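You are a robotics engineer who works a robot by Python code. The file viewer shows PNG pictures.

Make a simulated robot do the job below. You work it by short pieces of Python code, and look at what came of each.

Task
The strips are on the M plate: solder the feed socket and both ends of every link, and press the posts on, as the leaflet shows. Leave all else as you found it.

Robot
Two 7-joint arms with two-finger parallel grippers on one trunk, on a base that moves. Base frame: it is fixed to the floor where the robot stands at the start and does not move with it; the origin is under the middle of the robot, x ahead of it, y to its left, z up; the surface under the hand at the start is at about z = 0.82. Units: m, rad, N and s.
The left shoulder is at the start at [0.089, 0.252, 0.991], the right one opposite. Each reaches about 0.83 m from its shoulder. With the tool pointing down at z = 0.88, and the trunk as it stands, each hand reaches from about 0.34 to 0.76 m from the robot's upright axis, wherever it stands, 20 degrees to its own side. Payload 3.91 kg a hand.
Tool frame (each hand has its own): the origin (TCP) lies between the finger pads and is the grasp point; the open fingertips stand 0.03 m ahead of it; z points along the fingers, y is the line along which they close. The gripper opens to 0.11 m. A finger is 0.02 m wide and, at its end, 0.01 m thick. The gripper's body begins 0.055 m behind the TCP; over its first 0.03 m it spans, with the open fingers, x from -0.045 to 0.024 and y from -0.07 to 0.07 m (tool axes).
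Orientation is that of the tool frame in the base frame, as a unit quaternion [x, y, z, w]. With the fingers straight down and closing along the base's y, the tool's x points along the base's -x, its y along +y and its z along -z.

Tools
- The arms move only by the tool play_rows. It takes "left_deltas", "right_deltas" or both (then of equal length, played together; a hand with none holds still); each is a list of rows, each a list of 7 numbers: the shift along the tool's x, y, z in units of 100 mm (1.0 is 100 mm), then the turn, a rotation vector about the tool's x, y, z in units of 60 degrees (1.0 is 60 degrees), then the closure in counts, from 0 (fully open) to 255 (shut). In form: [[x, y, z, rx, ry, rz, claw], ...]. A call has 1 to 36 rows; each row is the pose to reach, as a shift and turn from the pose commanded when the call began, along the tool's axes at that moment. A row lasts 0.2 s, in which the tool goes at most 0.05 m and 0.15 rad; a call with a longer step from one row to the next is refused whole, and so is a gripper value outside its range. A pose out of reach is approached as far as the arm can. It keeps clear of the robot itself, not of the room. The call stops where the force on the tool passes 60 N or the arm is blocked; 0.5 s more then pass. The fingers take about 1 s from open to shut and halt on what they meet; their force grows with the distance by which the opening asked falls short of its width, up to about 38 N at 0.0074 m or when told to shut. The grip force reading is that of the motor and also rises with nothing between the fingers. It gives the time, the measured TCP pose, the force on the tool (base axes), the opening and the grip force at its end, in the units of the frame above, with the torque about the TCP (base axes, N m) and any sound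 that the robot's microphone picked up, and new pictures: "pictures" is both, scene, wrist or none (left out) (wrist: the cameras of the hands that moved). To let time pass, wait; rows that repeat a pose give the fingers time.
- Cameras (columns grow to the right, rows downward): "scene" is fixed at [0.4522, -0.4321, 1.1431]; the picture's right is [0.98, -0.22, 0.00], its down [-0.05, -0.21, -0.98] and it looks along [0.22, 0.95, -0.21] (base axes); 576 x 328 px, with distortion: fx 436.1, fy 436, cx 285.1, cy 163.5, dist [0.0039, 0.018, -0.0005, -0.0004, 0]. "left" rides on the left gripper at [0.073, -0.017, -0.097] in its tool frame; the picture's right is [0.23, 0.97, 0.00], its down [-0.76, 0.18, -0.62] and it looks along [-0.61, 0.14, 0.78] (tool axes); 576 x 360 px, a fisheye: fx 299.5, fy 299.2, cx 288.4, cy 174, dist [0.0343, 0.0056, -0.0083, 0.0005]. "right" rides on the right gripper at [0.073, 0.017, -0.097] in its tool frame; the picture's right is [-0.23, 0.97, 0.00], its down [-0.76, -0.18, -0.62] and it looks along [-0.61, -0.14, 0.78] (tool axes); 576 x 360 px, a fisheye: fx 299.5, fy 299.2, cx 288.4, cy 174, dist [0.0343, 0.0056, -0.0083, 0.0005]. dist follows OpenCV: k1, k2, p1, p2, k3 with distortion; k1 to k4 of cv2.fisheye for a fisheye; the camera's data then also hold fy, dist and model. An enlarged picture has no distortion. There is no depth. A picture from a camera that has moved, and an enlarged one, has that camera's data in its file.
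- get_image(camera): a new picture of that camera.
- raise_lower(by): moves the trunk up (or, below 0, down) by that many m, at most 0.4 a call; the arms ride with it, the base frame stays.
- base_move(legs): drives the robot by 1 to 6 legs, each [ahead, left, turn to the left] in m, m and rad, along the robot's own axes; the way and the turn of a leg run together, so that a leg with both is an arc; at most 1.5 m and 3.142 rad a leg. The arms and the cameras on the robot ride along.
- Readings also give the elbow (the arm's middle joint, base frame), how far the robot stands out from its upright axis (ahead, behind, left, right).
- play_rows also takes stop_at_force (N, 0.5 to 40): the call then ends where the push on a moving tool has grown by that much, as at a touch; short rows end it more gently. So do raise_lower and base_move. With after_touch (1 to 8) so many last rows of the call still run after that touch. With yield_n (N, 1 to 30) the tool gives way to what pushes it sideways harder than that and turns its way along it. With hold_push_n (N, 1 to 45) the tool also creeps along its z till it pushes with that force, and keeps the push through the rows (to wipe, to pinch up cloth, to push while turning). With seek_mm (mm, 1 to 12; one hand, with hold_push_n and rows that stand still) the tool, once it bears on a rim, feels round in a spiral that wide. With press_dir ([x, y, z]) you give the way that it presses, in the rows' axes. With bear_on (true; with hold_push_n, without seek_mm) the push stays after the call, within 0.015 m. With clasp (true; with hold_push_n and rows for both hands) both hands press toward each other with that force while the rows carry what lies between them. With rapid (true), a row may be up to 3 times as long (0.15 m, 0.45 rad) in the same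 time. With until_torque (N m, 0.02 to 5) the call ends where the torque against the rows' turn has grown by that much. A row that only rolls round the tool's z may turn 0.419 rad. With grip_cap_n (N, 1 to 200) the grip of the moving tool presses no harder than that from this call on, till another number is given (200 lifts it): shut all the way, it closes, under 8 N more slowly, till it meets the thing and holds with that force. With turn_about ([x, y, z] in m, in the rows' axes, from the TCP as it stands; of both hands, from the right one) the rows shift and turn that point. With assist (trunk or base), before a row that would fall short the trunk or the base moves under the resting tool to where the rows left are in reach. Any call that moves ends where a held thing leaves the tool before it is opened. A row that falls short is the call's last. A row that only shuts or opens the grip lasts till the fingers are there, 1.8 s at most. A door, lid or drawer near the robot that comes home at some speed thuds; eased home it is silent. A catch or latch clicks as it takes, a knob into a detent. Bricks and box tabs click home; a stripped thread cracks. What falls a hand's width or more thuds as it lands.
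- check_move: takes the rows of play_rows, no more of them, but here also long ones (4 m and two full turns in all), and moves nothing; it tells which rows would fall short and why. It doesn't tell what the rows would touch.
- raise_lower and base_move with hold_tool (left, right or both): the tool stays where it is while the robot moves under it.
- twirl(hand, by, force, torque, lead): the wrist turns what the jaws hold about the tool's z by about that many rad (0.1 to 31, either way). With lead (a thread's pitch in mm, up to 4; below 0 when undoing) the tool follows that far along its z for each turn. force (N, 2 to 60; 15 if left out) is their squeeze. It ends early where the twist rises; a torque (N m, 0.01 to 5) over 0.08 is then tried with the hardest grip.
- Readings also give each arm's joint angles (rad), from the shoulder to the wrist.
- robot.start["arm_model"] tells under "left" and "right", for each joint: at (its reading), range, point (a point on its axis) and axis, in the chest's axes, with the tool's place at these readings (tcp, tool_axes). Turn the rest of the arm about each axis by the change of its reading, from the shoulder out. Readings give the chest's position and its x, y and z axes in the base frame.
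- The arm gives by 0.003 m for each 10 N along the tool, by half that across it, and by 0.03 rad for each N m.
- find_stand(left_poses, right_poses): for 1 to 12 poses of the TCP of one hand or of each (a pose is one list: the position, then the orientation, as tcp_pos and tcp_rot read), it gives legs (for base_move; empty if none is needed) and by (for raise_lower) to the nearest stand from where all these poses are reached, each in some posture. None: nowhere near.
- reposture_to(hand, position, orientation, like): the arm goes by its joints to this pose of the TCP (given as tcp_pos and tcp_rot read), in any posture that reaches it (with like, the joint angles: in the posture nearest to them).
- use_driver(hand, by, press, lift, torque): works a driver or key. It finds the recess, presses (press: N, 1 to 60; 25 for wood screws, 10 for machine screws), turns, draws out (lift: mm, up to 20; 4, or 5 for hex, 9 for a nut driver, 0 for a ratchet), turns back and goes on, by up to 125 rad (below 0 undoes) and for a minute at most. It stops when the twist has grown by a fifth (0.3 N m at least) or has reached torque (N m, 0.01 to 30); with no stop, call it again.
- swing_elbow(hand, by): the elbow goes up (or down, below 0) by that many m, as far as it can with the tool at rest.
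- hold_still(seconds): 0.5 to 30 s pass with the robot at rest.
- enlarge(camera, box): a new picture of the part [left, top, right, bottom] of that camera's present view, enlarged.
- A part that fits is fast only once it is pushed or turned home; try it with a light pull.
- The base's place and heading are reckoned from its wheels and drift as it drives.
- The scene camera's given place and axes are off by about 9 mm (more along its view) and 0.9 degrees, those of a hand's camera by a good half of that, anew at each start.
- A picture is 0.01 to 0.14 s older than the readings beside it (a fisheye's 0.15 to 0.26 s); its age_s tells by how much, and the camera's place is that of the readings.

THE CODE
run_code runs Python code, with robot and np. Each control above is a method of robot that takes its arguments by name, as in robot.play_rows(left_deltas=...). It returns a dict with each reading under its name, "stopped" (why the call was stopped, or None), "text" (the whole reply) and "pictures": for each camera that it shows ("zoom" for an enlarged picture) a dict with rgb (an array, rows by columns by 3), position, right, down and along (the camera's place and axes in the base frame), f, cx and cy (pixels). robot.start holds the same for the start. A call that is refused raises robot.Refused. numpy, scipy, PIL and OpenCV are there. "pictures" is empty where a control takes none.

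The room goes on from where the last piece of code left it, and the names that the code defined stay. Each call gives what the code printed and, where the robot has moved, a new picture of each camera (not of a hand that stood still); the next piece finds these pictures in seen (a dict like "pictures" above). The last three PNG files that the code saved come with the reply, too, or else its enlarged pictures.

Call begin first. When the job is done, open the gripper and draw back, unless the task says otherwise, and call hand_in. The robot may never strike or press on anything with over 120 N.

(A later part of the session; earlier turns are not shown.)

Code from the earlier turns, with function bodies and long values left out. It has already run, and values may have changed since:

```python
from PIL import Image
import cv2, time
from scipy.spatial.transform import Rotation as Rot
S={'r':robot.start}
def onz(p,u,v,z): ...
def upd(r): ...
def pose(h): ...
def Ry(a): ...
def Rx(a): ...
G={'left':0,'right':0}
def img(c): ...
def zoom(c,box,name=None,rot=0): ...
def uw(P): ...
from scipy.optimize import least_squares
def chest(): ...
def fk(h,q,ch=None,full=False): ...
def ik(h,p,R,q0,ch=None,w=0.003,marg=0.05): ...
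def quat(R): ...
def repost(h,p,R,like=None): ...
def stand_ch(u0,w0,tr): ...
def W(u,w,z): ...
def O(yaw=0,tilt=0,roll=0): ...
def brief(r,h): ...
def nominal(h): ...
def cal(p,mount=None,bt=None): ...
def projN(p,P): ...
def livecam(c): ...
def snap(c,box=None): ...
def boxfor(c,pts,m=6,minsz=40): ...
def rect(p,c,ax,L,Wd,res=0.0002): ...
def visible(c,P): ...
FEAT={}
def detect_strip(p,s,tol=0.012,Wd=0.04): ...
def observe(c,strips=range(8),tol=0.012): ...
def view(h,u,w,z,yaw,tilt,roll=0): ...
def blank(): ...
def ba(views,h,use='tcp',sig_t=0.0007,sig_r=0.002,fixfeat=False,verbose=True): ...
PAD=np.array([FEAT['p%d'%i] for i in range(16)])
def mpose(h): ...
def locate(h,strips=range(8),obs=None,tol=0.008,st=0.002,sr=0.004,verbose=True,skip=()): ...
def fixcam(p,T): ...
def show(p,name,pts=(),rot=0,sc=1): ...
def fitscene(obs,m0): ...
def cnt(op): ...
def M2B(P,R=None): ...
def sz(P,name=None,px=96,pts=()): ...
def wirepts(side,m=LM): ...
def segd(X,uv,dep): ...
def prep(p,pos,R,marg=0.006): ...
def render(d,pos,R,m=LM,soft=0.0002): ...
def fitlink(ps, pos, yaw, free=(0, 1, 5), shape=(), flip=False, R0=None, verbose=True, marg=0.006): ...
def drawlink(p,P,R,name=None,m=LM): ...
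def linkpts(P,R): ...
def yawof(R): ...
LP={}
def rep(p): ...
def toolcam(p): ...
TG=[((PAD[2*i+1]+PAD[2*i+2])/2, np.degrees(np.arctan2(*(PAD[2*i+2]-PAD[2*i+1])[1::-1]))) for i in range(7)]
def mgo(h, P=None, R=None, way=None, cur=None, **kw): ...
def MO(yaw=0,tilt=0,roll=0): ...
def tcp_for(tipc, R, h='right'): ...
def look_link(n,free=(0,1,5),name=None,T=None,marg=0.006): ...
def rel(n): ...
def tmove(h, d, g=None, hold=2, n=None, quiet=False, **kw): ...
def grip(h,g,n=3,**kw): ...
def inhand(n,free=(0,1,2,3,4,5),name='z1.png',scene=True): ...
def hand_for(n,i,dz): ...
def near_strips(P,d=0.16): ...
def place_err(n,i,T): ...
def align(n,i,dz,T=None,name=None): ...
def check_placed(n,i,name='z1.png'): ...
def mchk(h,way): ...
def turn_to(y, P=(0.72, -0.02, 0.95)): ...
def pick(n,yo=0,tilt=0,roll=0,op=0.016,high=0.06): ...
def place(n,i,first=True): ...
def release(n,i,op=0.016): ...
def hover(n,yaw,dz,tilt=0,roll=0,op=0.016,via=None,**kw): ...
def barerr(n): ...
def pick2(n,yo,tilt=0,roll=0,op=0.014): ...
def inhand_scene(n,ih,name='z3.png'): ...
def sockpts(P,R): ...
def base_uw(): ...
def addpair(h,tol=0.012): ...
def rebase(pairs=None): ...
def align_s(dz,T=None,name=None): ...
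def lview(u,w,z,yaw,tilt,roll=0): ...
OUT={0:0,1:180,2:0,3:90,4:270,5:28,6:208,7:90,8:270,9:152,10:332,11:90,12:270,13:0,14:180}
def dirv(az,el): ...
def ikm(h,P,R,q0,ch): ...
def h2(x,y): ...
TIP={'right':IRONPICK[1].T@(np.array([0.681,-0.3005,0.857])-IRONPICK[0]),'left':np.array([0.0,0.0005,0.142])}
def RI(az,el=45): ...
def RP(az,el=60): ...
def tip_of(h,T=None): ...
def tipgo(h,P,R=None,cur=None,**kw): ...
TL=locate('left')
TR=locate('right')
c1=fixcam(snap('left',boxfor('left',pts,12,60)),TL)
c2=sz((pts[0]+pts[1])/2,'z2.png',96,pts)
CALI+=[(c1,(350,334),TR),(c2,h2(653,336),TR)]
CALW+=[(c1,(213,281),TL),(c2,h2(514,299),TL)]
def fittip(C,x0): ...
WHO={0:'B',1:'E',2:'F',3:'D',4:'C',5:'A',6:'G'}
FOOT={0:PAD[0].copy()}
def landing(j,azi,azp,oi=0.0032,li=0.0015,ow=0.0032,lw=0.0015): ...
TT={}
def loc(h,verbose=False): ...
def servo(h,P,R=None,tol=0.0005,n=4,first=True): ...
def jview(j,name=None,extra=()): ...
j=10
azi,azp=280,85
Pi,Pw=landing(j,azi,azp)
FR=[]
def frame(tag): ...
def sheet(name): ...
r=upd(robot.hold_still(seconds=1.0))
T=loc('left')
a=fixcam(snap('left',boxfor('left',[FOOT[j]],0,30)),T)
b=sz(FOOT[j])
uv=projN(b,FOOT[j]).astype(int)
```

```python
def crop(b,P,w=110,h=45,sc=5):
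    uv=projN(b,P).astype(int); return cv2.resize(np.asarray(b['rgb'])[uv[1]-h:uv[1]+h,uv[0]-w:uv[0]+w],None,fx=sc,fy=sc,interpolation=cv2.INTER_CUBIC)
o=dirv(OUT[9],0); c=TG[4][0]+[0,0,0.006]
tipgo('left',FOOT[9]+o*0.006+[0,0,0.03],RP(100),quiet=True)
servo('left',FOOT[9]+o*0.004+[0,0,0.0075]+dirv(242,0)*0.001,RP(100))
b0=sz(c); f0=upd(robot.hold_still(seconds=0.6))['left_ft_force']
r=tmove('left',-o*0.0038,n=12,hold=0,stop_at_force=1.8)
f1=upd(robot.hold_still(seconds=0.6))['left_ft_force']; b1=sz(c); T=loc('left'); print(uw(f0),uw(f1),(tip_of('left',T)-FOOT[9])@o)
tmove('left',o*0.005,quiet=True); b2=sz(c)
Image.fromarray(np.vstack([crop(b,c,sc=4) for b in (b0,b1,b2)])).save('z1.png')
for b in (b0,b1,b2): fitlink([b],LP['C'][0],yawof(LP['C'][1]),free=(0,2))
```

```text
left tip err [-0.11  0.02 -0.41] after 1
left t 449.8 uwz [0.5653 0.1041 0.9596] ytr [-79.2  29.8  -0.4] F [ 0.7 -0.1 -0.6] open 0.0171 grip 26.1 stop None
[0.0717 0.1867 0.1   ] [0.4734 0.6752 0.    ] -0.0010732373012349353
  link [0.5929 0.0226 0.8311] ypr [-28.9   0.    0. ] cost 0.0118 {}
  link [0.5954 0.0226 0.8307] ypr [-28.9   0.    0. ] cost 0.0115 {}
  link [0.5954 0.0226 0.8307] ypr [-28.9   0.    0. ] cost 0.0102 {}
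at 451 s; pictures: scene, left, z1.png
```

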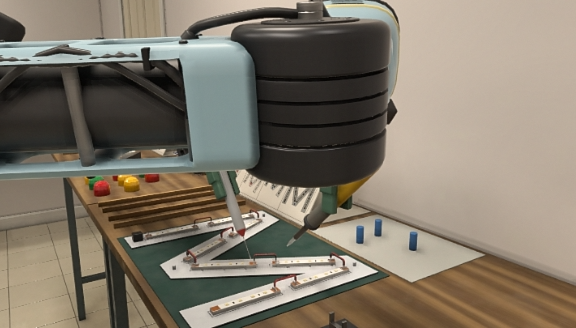

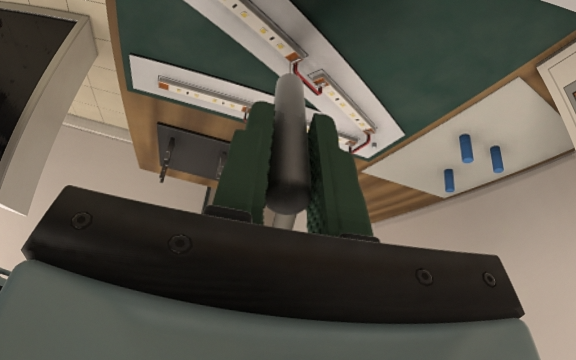

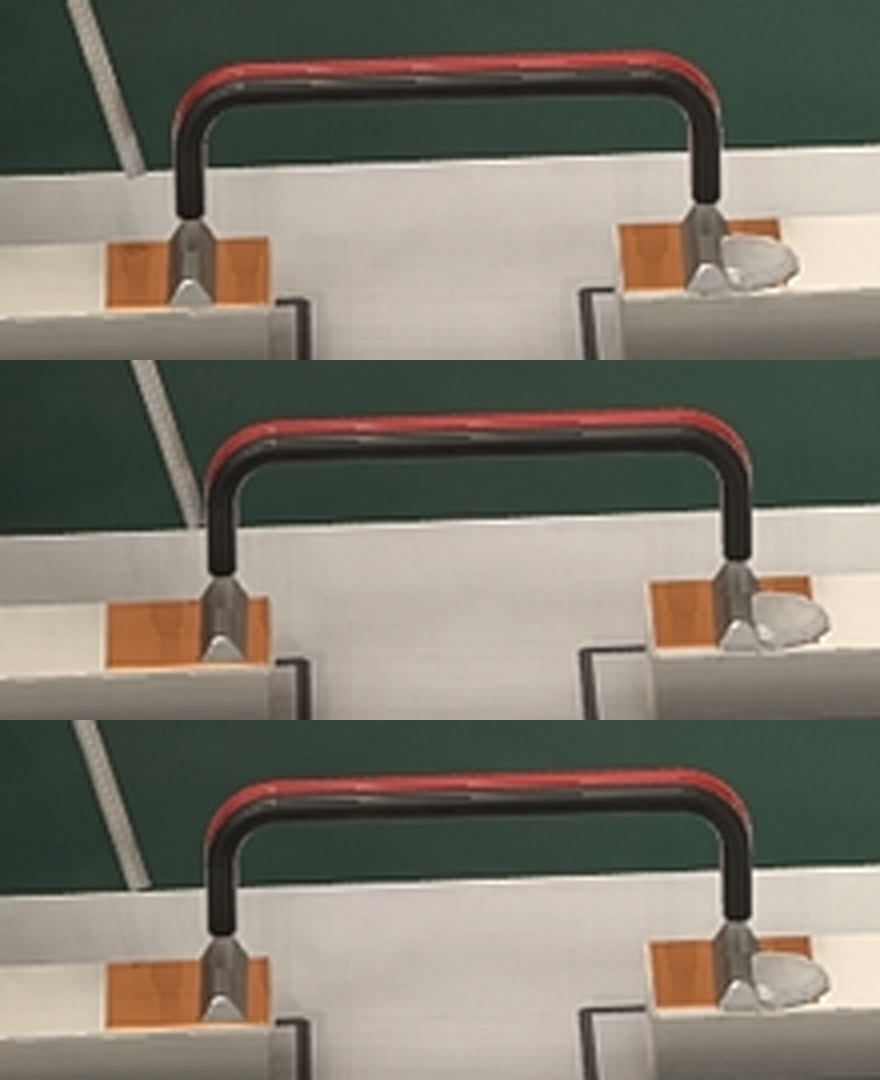

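```python
def strip_shift(s,b=None):
    a_,b_=FEAT['p%d'%(2*s)],FEAT['p%d'%(2*s+1)]
    p=snap('scene',boxfor('scene',[a_,b_],8)); o,im=detect_strip(p,s,0.005)
    return {k:np.round((onz(p,*uv,FEAT0[k][2])-FEAT0[k])[:2]*1000,2).tolist() for k,uv in o.items()}
FEAT0={k:v.copy() for k,v in FEAT.items()}
tmove('left',[0,0,0.03],quiet=True)
for s in range(8): print(s,strip_shift(s))
b=sz(TG[5][0],'z1.png'); 
```

```text
0 {'r0': [0.1, -0.03], 'r1': [0.05, 0.04]}
1 {'r2': [-0.09, -0.16]}
2 {'r4': [-0.06, -0.01], 'r5': [0.01, 0.14]}
3 {'r6': [0.13, 0.21], 'r7': [0.07, 0.12]}
4 {'r8': [0.12, 0.15], 'r9': [0.04, 0.08]}
5 {'r10': [2.06, -0.78], 'r11': [1.97, -0.94]}
6 {'r12': [0.14, 0.12], 'r13': [0.02, 0.02]}
7 {'p15': [-0.15, -0.21], 'r14': [-0.1, -0.03], 'r15': [0.03, -0.02]}
at 452 s; pictures: scene, left, z1.png
```

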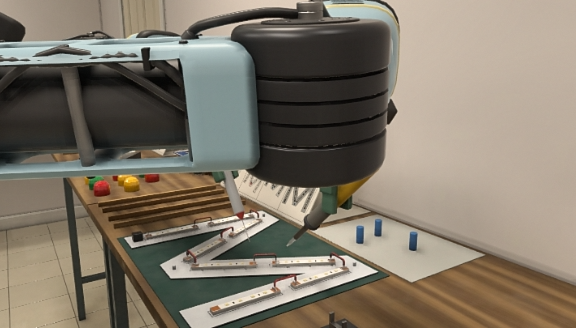

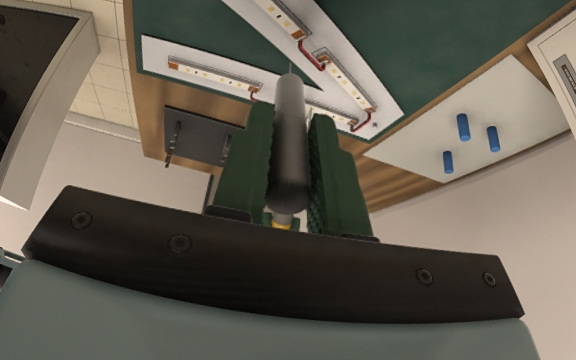

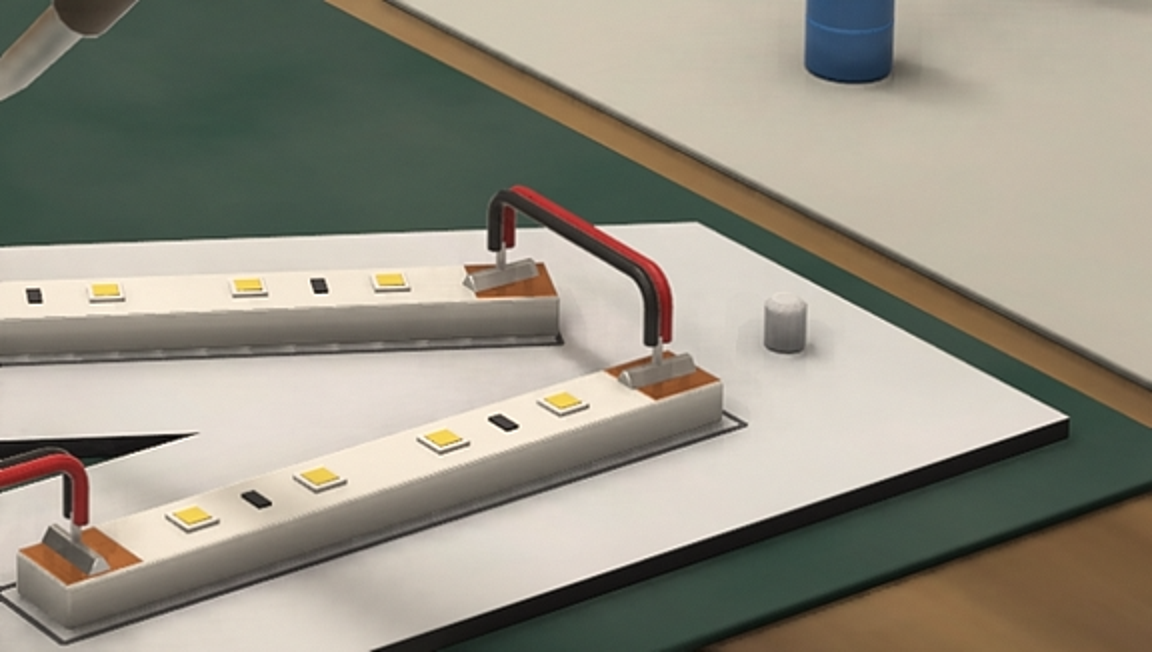

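```python
def upd_strip(s):
    d=strip_shift(s); r0=np.array(d['r%d'%(2*s)])/1000; r1=np.array(d['r%d'%(2*s+1)])/1000
    for k,f in (('p%d'%(2*s),-0.679),('r%d'%(2*s),0),('r%d'%(2*s+1),1),('p%d'%(2*s+1),1.679)):
        FEAT[k]=FEAT0[k]+np.r_[r0+(r1-r0)*f,0]
    return (r0+r1)/2
o=dirv(OUT[10],0); sh=upd_strip(5)@o[:2]; print(sh)
tmove('right',[0.0,-0.04,0.02],quiet=True)
tipgo('left',FOOT[10]+o*(sh+0.006)+[0,0,0.03],RP(65),quiet=True)
servo('left',FOOT[10]+o*(sh+0.0045)+[0,0,0.0075]+dirv(242,0)*0.001,RP(65))
for k in range(12):
    step=0.0012 if k==0 else min(0.0006,max(0.0003,sh*0.6))
    tmove('left',-o*step,n=2,hold=1,quiet=True); sh=upd_strip(5)@o[:2]; print(k,round(sh*1000,2))
    if sh<0.0003: break
tmove('left',o*0.004,quiet=True); tmove('left',[0,0,0.025],quiet=True)
for s in (4,5,6): print(s,strip_shift(s))
sz((TG[5][0]+TG[4][0])/2,'z1.png',130)
```

```text
0.002182884943606604
   left tip err [-0.17  0.46 -0.22] after 3
0 2.17
1 2.16
2 2.15
3 1.96
4 1.97
5 0.87
6 0.05
4 {'r8': [0.12, 0.14], 'r9': [0.04, 0.09]}
5 {'r10': [0.02, -0.02], 'r11': [-0.03, -0.03]}
6 {'r12': [0.15, 0.12], 'r13': [0.02, -0.0]}
at 464 s; pictures: scene, right, left, z1.png
```

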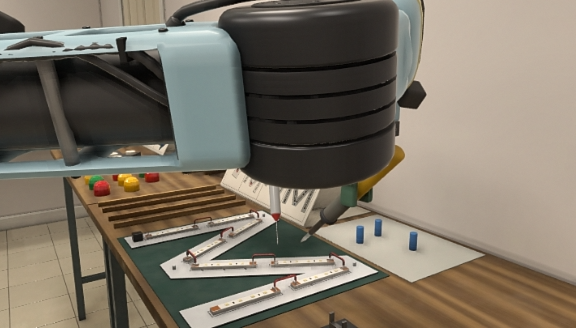

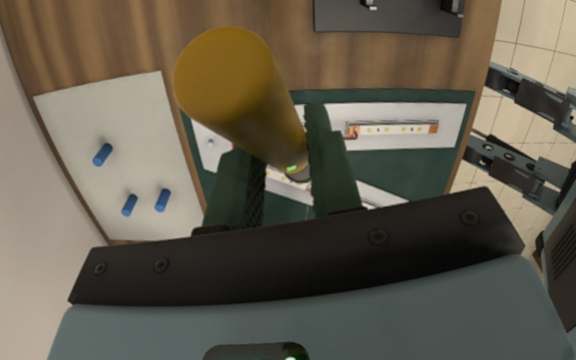

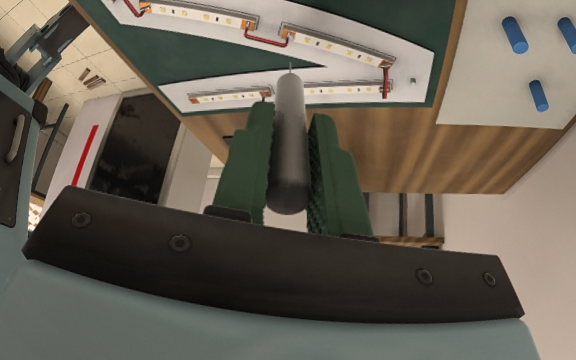

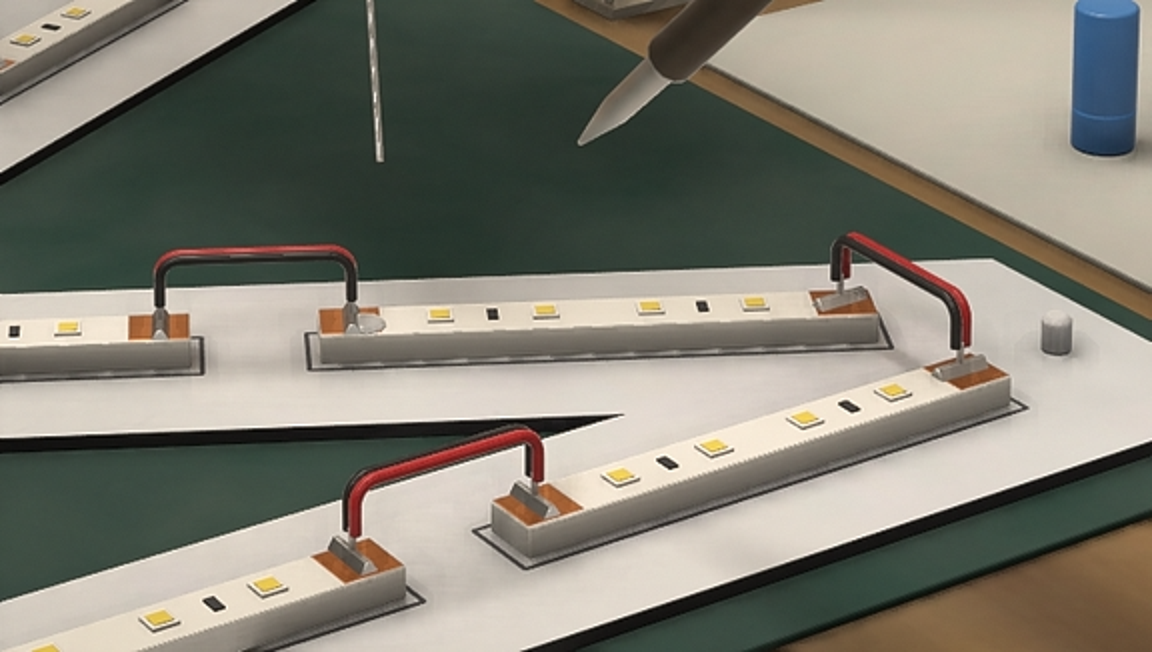

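```python
for k in FEAT: FEAT[k]=FEAT0[k].copy()
PLAN={9:(228,100),11:(172,75),12:(280,140),13:(285,80),14:(250,105),8:(280,140),7:(172,70),6:(260,128),5:(310,105),4:(280,140),3:(172,80),2:(285,80),1:(250,100),0:(285,80),10:(280,85)}
def land(j):
    azi,azp=PLAN[j]
    if j in (4,8,12): return landing(j,azi,azp,0.0028,0.0005,0.003,0.0025)
    return landing(j,azi,azp,0.0028,0.0012,0.003,0.0018)
def rows2(goal,step=0.035,astep=0.11,hold=2):
    ws={h:M2B(np.array(P)-R@TIP[h],R) for h,(P,R) in goal.items()}; n=1
    for h,(p,R) in ws.items():
        p0,R0=pose(h); n=max(n,int(np.ceil(np.linalg.norm(p-p0)/step)),int(np.ceil(np.linalg.norm(Rot.from_matrix(R0.T@R).as_rotvec())/astep)))
    out={}
    for h,(p,R) in ws.items():
        p0,R0=pose(h); rv=Rot.from_matrix(R0.T@R).as_rotvec(); a=p0+R0@TIP[h]; b=p+R@TIP[h]; rows=[]
        for i in range(1,n+1):
            s=i/n; Ri=R0@Rot.from_rotvec(rv*s).as_matrix(); pi=a+(b-a)*s-Ri@TIP[h]
            rows.append([float(x) for x in list(R0.T@(pi-p0)/0.1)+list(rv*s/(np.pi/3))]+[G[h]])
        out[h+'_deltas']=rows+[rows[-1]]*hold
    return out
def park(j,back=0.03,up=0.035):
    azi,azp=PLAN[j]; Pi,Pw=land(j)
    return {'right':(Pi+dirv(azi,0)*back+[0,0,up],RI(azi)),'left':(Pw+dirv(azp,0)*back*0.7+[0,0,up],RP(azp))}
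def both(goal):
    rr=rows2(goal); c=robot.check_move(**rr)
    if 'every row' not in c['text']: print(c['text']); raise RuntimeError('reach')
    r=upd(robot.play_rows(**rr,pictures='none'))
    if r['stopped'] or 'out of reach' in r['text']: brief(r,'left'); raise RuntimeError('short')
for j in PLAN:
    print(j,robot.check_move(**rows2(park(j,0.002,0.002),hold=0,step=0.06,astep=0.2))['text'][:260])
```

```text
9 every row is in reach
11 every row is in reach
12 every row is in reach
13 every row is in reach
14 every row is in reach
8 every row is in reach
7 every row is in reach
6 every row is in reach
5 every row is in reach
4 every row is in reach
3 right hand would fall short: row 10 (row 10: the arm would meet the robot's body; short by 0.027 m and 0.087 rad; no clear posture reaches the last pose from here; it does with the base 0.071 m ahead and 0.071 to the left; it does with the tool turned by [0.43
2 every row is in reach
1 every row is in reach
0 every row is in reach
10 every row is in reach
at 464 s; pictures: scene
```

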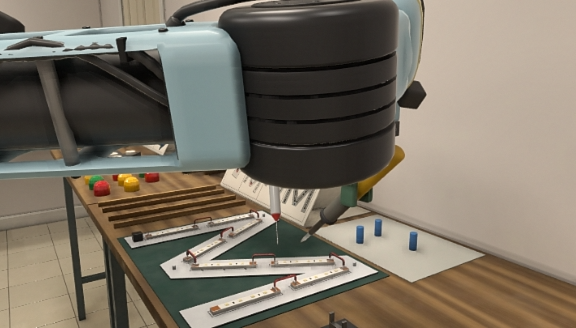

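```python
CUR={}
def footpts(j): 
    n=dirv(OUT[j]+90,0); return [FOOT[j]+n*0.0052+[0,0,0.001],FOOT[j]-n*0.0052+[0,0,0.001]]
def view2(j,name,pts):
    a=fixcam(snap('left',boxfor('left',[FOOT[j]+[0,0,0.003]],0,44)),TT['left']); b=sz(FOOT[j]+[0,0,0.004]); CUR['a']=a; CUR['b']=b
    ia=np.ascontiguousarray(np.asarray(a['rgb']).astype(np.uint8)).copy()
    uv=projN(b,FOOT[j]+[0,0,0.005]).astype(int); uv=np.clip(uv,72,[575-72,325-72]); CUR['off']=uv-72
    ib=cv2.resize(np.asarray(b['rgb']).astype(np.uint8)[uv[1]-72:uv[1]+72,uv[0]-72:uv[0]+72],(576,576),interpolation=cv2.INTER_CUBIC)
    for P,col in pts:
        cv2.drawMarker(ia,tuple(np.round(projN(a,P)).astype(int).tolist()),col,cv2.MARKER_CROSS,7,1)
        cv2.drawMarker(ib,tuple(np.round((projN(b,P)-CUR['off']+0.5)*4-0.5).astype(int).tolist()),col,cv2.MARKER_CROSS,7,1)
    Image.fromarray(np.hstack([ia,ib])).save(name)
def marks(j):
    Pi,Pw=land(j)
    return [(tip_of('right',TT['right']),(0,255,255)),(tip_of('left',TT['left']),(0,255,255)),(Pi,(0,0,255)),(Pw,(0,0,255))]+[(P,(0,255,0)) for P in footpts(j)]
WB=0.010
def ready(j,name='z2.png'):
    azi,azp=PLAN[j]; Pi,Pw=land(j); o=dirv(OUT[j],0)
    both(park(j))
    servo('left',Pw+dirv(azp,60)*(WB+0.008)+o*0.002,RP(azp),tol=0.002)
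    servo('right',Pi+dirv(azi,45)*0.012+o*0.001,RI(azi),tol=0.001)
    T=TT['left']; tmove('left',Pw+dirv(azp,60)*WB+o*0.0005-tip_of('left',T),quiet=True); servo('left',Pw+dirv(azp,60)*WB+o*0.0005,first=False,tol=0.0006,n=2)
    T=TT['right']; tmove('right',Pi+[0,0,0.0035]-tip_of('right',T),quiet=True); servo('right',Pi+[0,0,0.0035],first=False,tol=0.0004,n=2)
    view2(j,name,marks(j)); CUR['j']=j
ready(9)
```

```text
left tip err [ 0.11  1.31 -0.06] after 1
   right tip err [0.33 0.01 0.95] after 1
   left tip err [-0.21  0.3   0.37] after 1
   right tip err [ 0.78 -0.26  0.47] after 2
at 473 s; pictures: scene, right, left, z2.png
```

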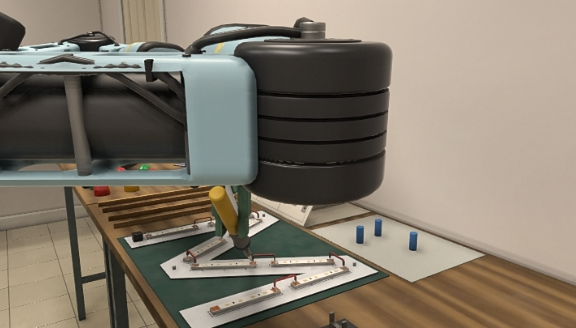

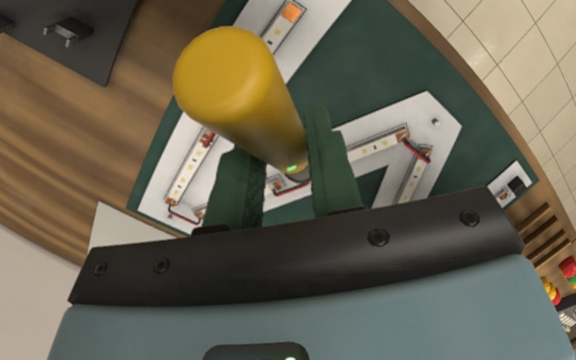

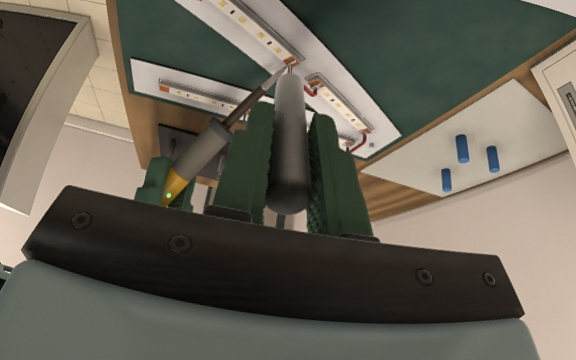

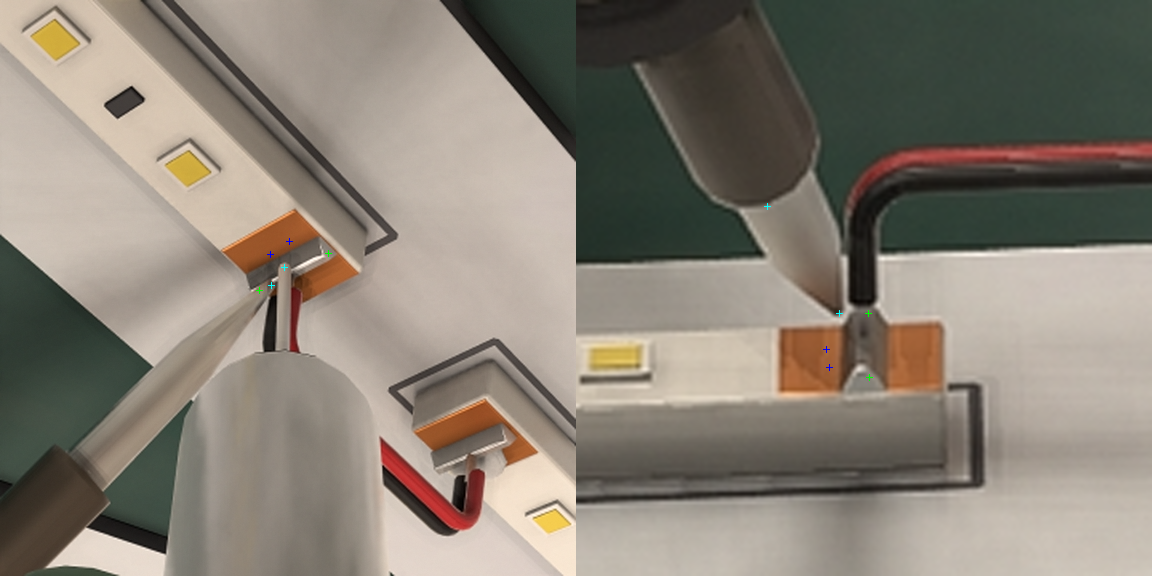

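```python
def fine(j):
    Pi,Pw=land(j); o=dirv(OUT[j],0)
    for k in range(6):
        T=loc('right'); e=tip_of('right',T)-Pi-[0,0,0.0035]; eo=e@o; el=np.linalg.norm((e-o*eo)[:2])
        if -0.00025<eo<0.0006 and el<0.0009 and abs(e[2])<0.0012: break
        tmove('right',(o*0.00015-e)*0.7,quiet=True)
    print('   iron outward err %.2f lateral %.2f z %.2f after %d'%(eo*1000,el*1000,e[2]*1000,k)); return e
def solder(jj,name='z1.png'):
    global j; j=jj
    azi,azp=PLAN[j]; Pi,Pw=land(j); e=fine(j); d=0.0035+e[2]+0.0018
    r=tmove('right',[0,0,-d],n=int(round(d/0.0005)),hold=0,stop_at_force=1.5,quiet=True) if False else None
    t,R=mpose('right'); n=int(round(d/0.0005)); v=R.T@np.array([0,0,-d])
    r=upd(robot.play_rows(right_deltas=[[float(x) for x in v*(i+1)/n/0.1]+[0,0,0,255] for i in range(n)],stop_at_force=1.5,pictures='none'))
    t0=r['t']; print('   iron touch',r['stopped'] is not None,'at',np.round((tip_of('right')-Pi)*1000,1),'F',r['right_ft_force']); frame('iron')
    t,R=mpose('left'); v=R.T@(Pw-tip_of('left',TT['left'])); L=np.linalg.norm(v); u=v/L
    ds=[(L-0.002)*(i+1)/3 for i in range(3)]+[L-0.002+0.0005*(i+1) for i in range(5)]
    r=upd(robot.play_rows(left_deltas=[[float(x) for x in u*s/0.1]+[0,0,0,255] for s in ds],stop_at_force=1.5,pictures='none'))
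    print('   wire touch',r['stopped'] is not None,'at',np.round((tip_of('left')-Pw)*1000,1),'F',r['left_ft_force']); frame('wire')
    r=upd(robot.hold_still(seconds=0.8)); frame('wait')
    tmove('left',dirv(azp,60)*0.014,hold=0,quiet=True)
    r=tmove('right',dirv(azi,60)*0.016,hold=1,quiet=True); print('   iron was down for about %.1f s'%(r['t']-t0-0.5))
    loc('left'); frame('done'); sheet(name)
FOOT[9]=FOOT[9]+dirv(OUT[9],0)*0.00045
solder(9)
```

```text
iron outward err 0.43 lateral 0.57 z 0.13 after 5
   iron touch True at [-0.5  0.  -1. ] F [-0.5, -0.8, -0.9]
   wire touch False at [ 0.7 -0.9 -0.5] F [-0.3, 0.7, -0.1]
   iron was down for about 3.9 s
at 483 s; pictures: scene, right, z1.png
```

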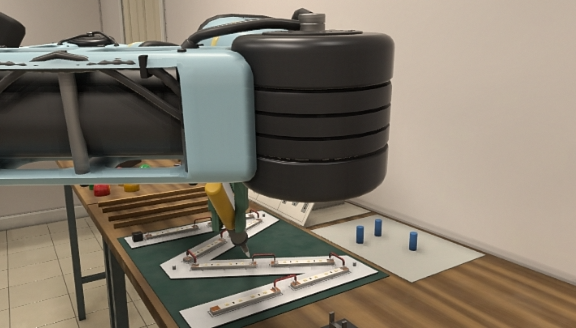

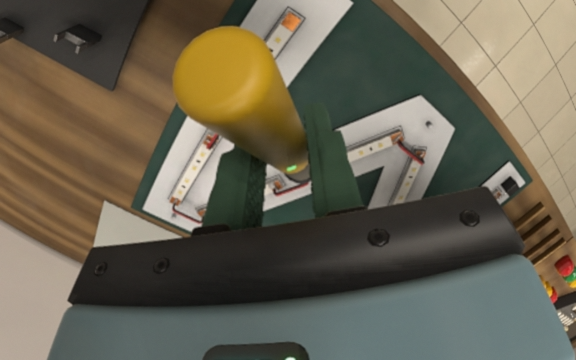

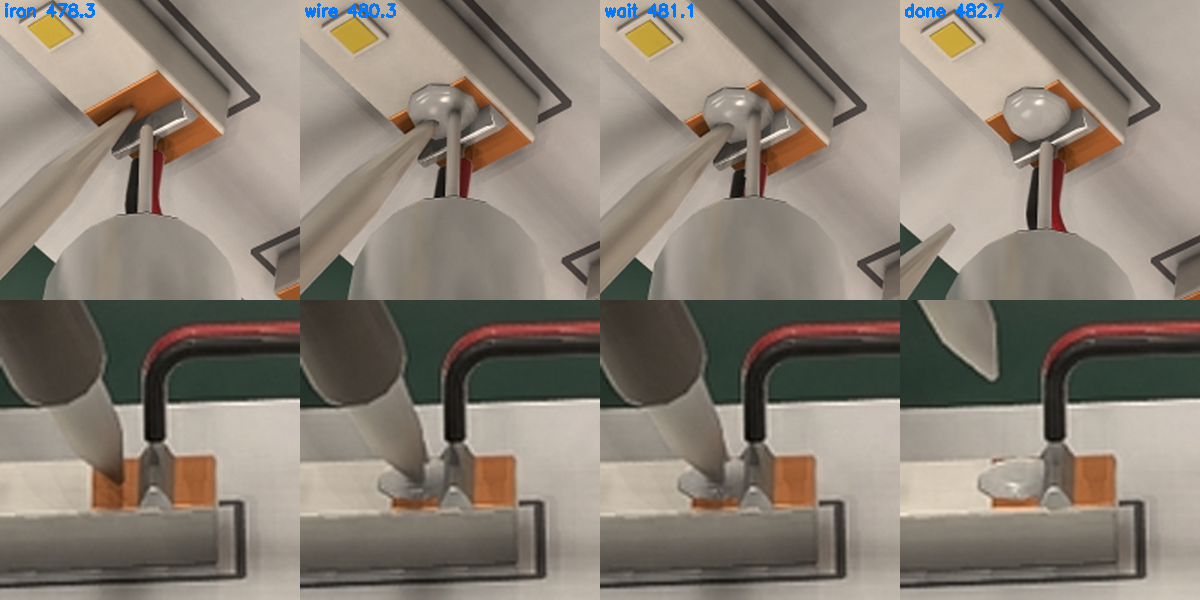

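```python
def land(j):
    azi,azp=PLAN[j]
    if j in (4,8,12): return landing(j,azi,azp,0.0023,0.0005,0.0028,0.0025)
    return landing(j,azi,azp,0.0024,0.0012,0.0028,0.0018)
def refit(j,name=None):
    if j==0: return
    i=(j-1)//2; n=WHO[i]; P,R=LP[n]; T=loc('left')
    p=fixcam(snap('left',boxfor('left',linkpts(P,R),6)),T)
    P,R,m=fitlink([p],P,0,R0=R,marg=0.004,verbose=False)
    for jj,sg in ((2*i+1,-1),(2*i+2,1)):
        f=P+R[:,0]*0.018*sg; f[2]=PAD[jj][2]; print('   foot',jj,'moved',np.round((f-FOOT[jj])[:2]*1000,2),'off pad',np.round((f-PAD[jj])[:2]*1000,2))
        if np.linalg.norm(f-FOOT[jj])<0.002: FOOT[jj]=f
    LP[n]=(P,R)
    if name: drawlink(p,P,R,name)
def retreat():
    both(park(CUR['j']))
def ready(j,name='z2.png',fit=True):
    both(park(j))
    if fit: refit(j)
    azi,azp=PLAN[j]; Pi,Pw=land(j); o=dirv(OUT[j],0)
    servo('left',Pw+dirv(azp,60)*(WB+0.008)+o*0.002,RP(azp),tol=0.002)
    servo('right',Pi+dirv(azi,45)*0.012+o*0.0015,RI(azi),tol=0.001)
    T=TT['left']; tmove('left',Pw+dirv(azp,60)*WB+o*0.0005-tip_of('left',T),quiet=True); servo('left',Pw+dirv(azp,60)*WB+o*0.0005,first=False,tol=0.0006,n=2)
    T=TT['right']; tmove('right',Pi+o*0.0006+[0,0,0.0035]-tip_of('right',T),quiet=True); fine(j)
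    view2(j,name,marks(j)); CUR['j']=j
retreat(); ready(11)
```

```text
foot 11 moved [0.28 0.59] off pad [-0.15  1.52]
   foot 12 moved [-0.07  0.6 ] off pad [-0.85  1.33]
   left tip err [-0.9   0.21 -0.39] after 1
   right tip err [ 0.59 -0.38  0.29] after 1
   left tip err [ 0.18 -0.11  0.21] after 2
   iron outward err 0.58 lateral 0.54 z -0.03 after 1
at 493 s; pictures: scene, right, left, z2.png
```

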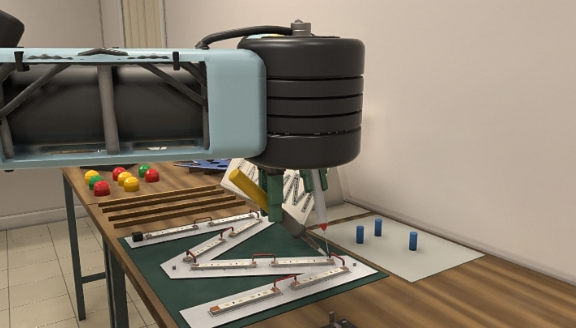

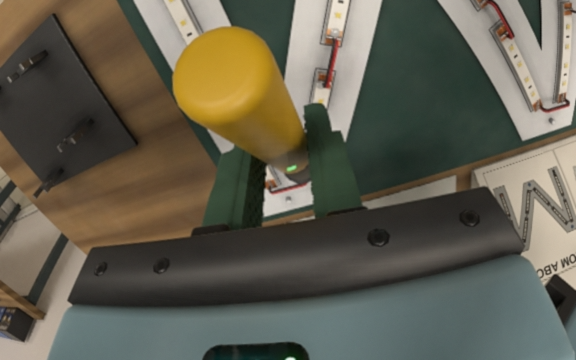

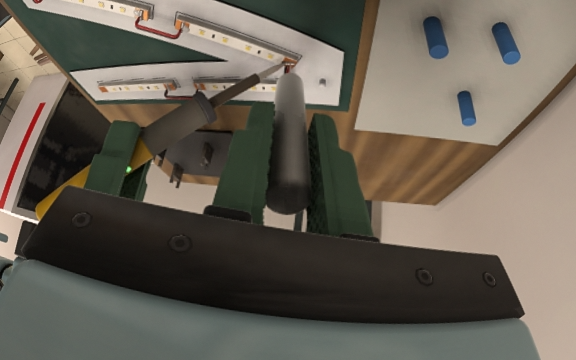

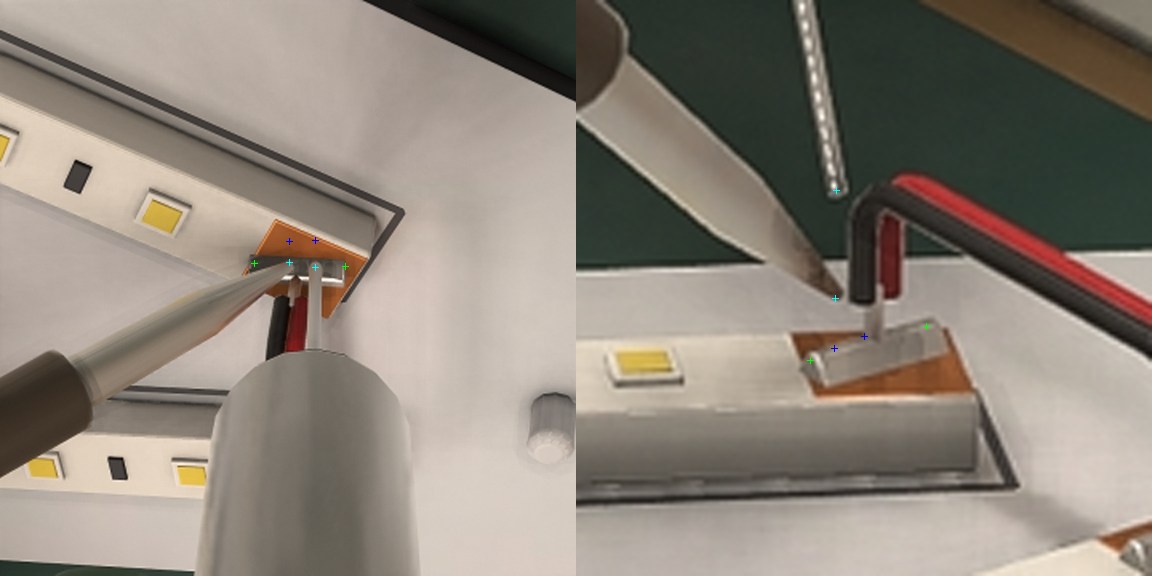

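```python
FOOT[11]=FOOT[11]+[0,-0.0008,0]; FOOT[12]=FOOT[12]+[0,-0.0008,0]
solder(11); retreat(); ready(12,fit=False)
```

```text
iron outward err 0.20 lateral 0.12 z -0.35 after 1
   iron touch True at [ 0.4  0.4 -0.8] F [0.7, -0.2, -0.6]
   wire touch False at [0.1 1.8 0.1] F [1.0, -0.5, 0.1]
   iron was down for about 3.3 s
   left tip err [ 0.12 -1.8  -0.67] after 0
   right tip err [ 0.22 -0.7  -0.05] after 2
   left tip err [ 0.28 -0.68 -1.03] after 2
   iron outward err 0.04 lateral 0.33 z -0.44 after 0
at 511 s; pictures: scene, right, left, z1.png, z2.png
```

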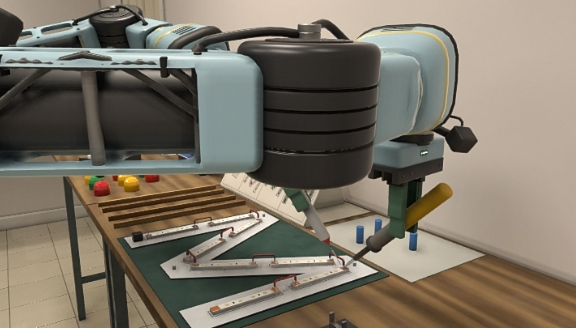

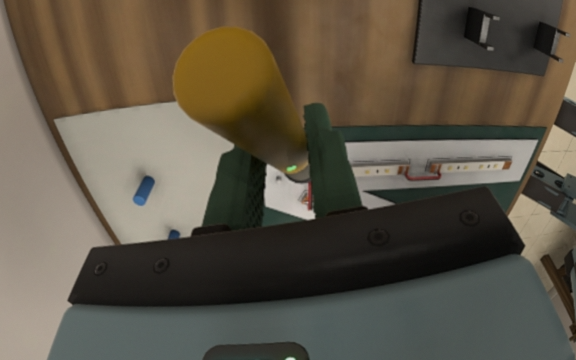

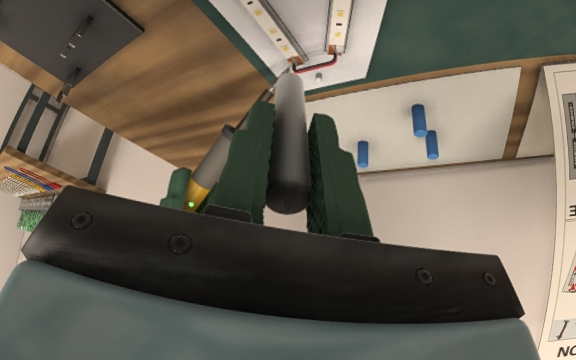

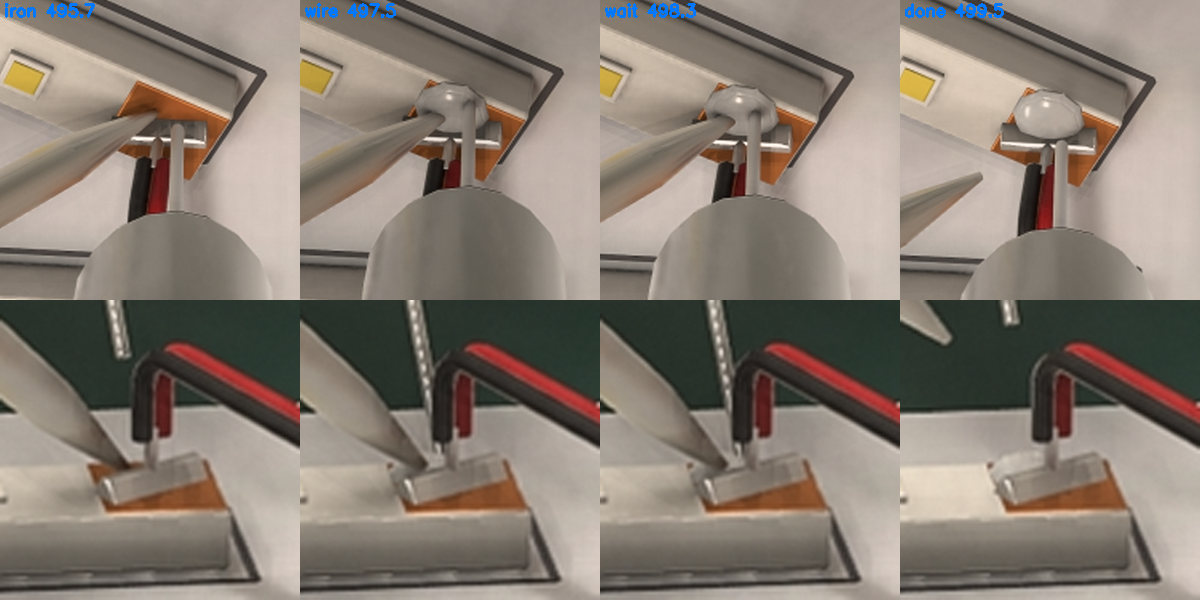

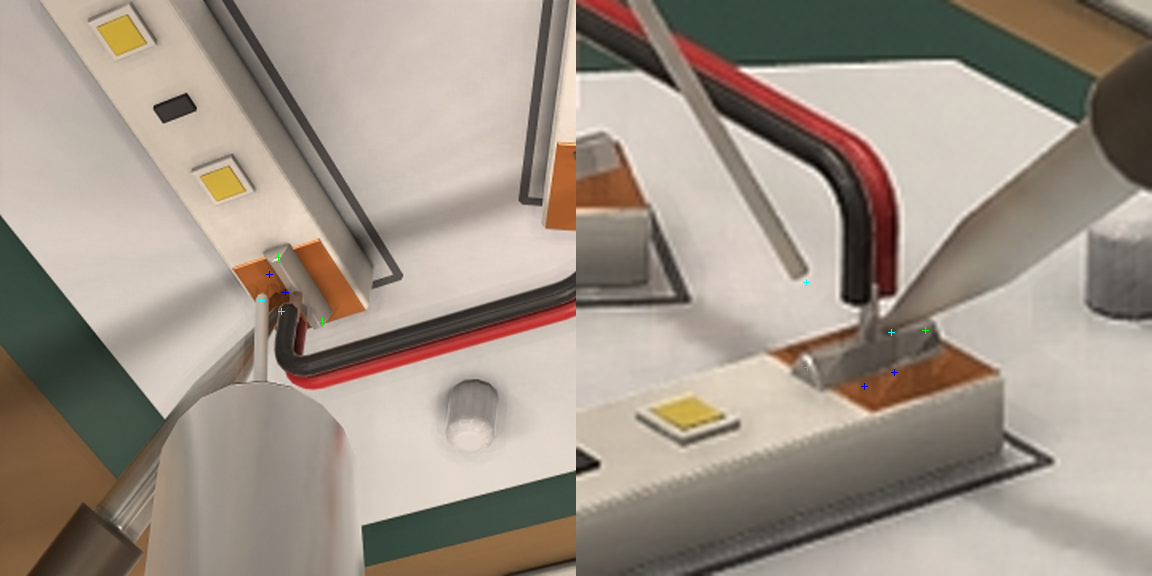

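```python
solder(12); retreat(); ready(13,fit=False)
```

```text
iron outward err 0.04 lateral 0.33 z -0.45 after 0
   iron touch True at [-0.   1.1  0.6] F [0.9, -0.2, -0.3]
   wire touch False at [1.1 1.  0.7] F [0.1, -0.5, 0.0]
   iron was down for about 3.5 s
   left tip err [ 0.51  0.44 -0.49] after 1
   right tip err [-0.49  0.09  0.48] after 1
   left tip err [-0.27 -0.46 -0.24] after 0
   iron outward err 0.41 lateral 0.02 z 0.28 after 1
at 526 s; pictures: scene, right, left, z1.png, z2.png
```

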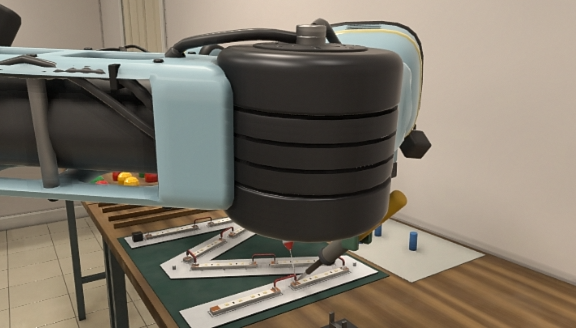

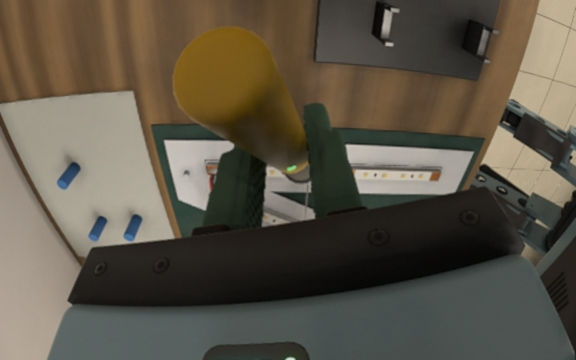

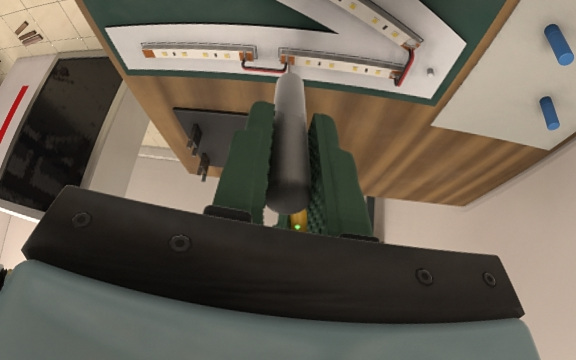

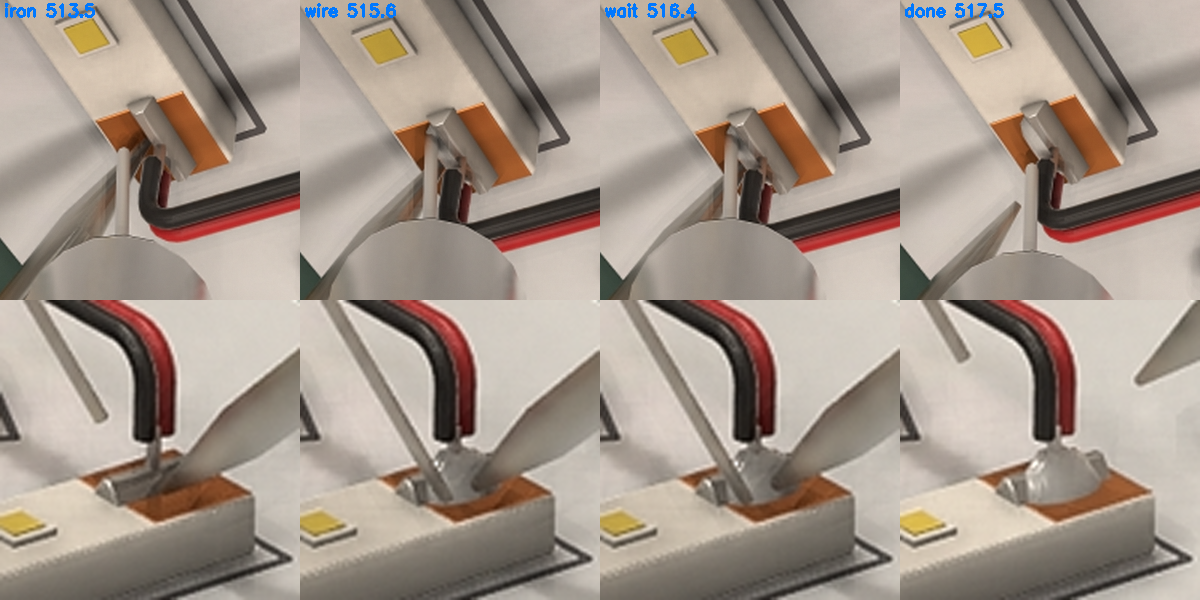

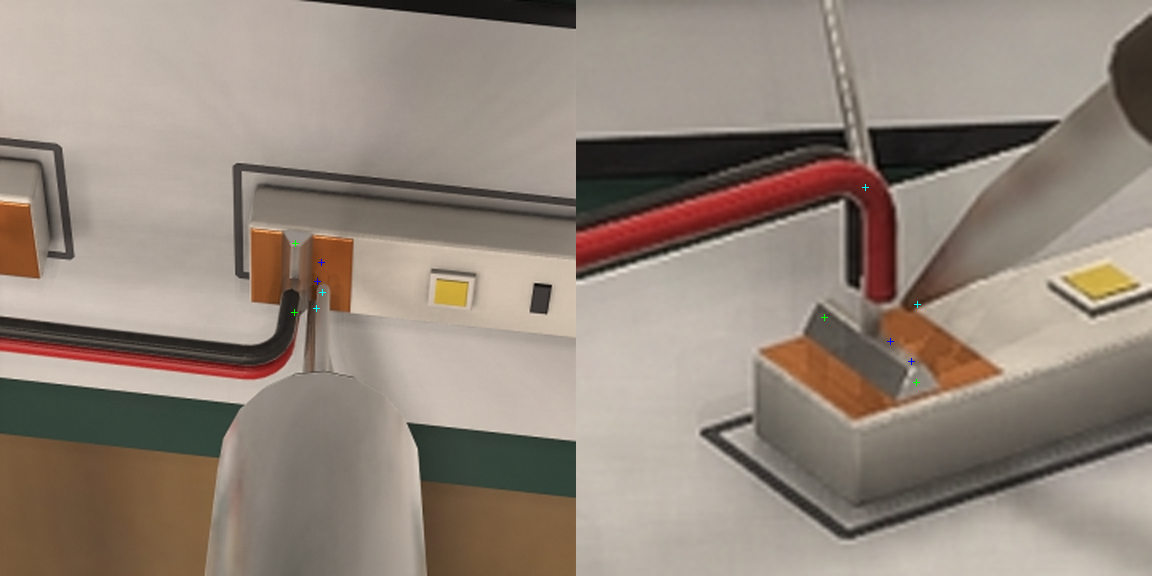

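```python
TIP['right']=TIP['right']+[-0.0007,0,0]
solder(13); retreat(); ready(14,fit=False)
```

```text
iron outward err 0.23 lateral 0.65 z 0.29 after 0
   iron touch True at [0.9 1.8 0.7] F [0.6, -0.1, -0.9]
   wire touch False at [-0.   0.1 -0.1] F [0.5, -0.2, 0.5]
   iron was down for about 3.3 s
   left tip err [-0.76  1.05 -0.29] after 1
   right tip err [ 0.12  0.62 -0.32] after 1
   left tip err [ 0.51  0.29 -0.73] after 1
   iron outward err -0.09 lateral 0.54 z 0.34 after 4
at 543 s; pictures: scene, right, left, z1.png, z2.png
```

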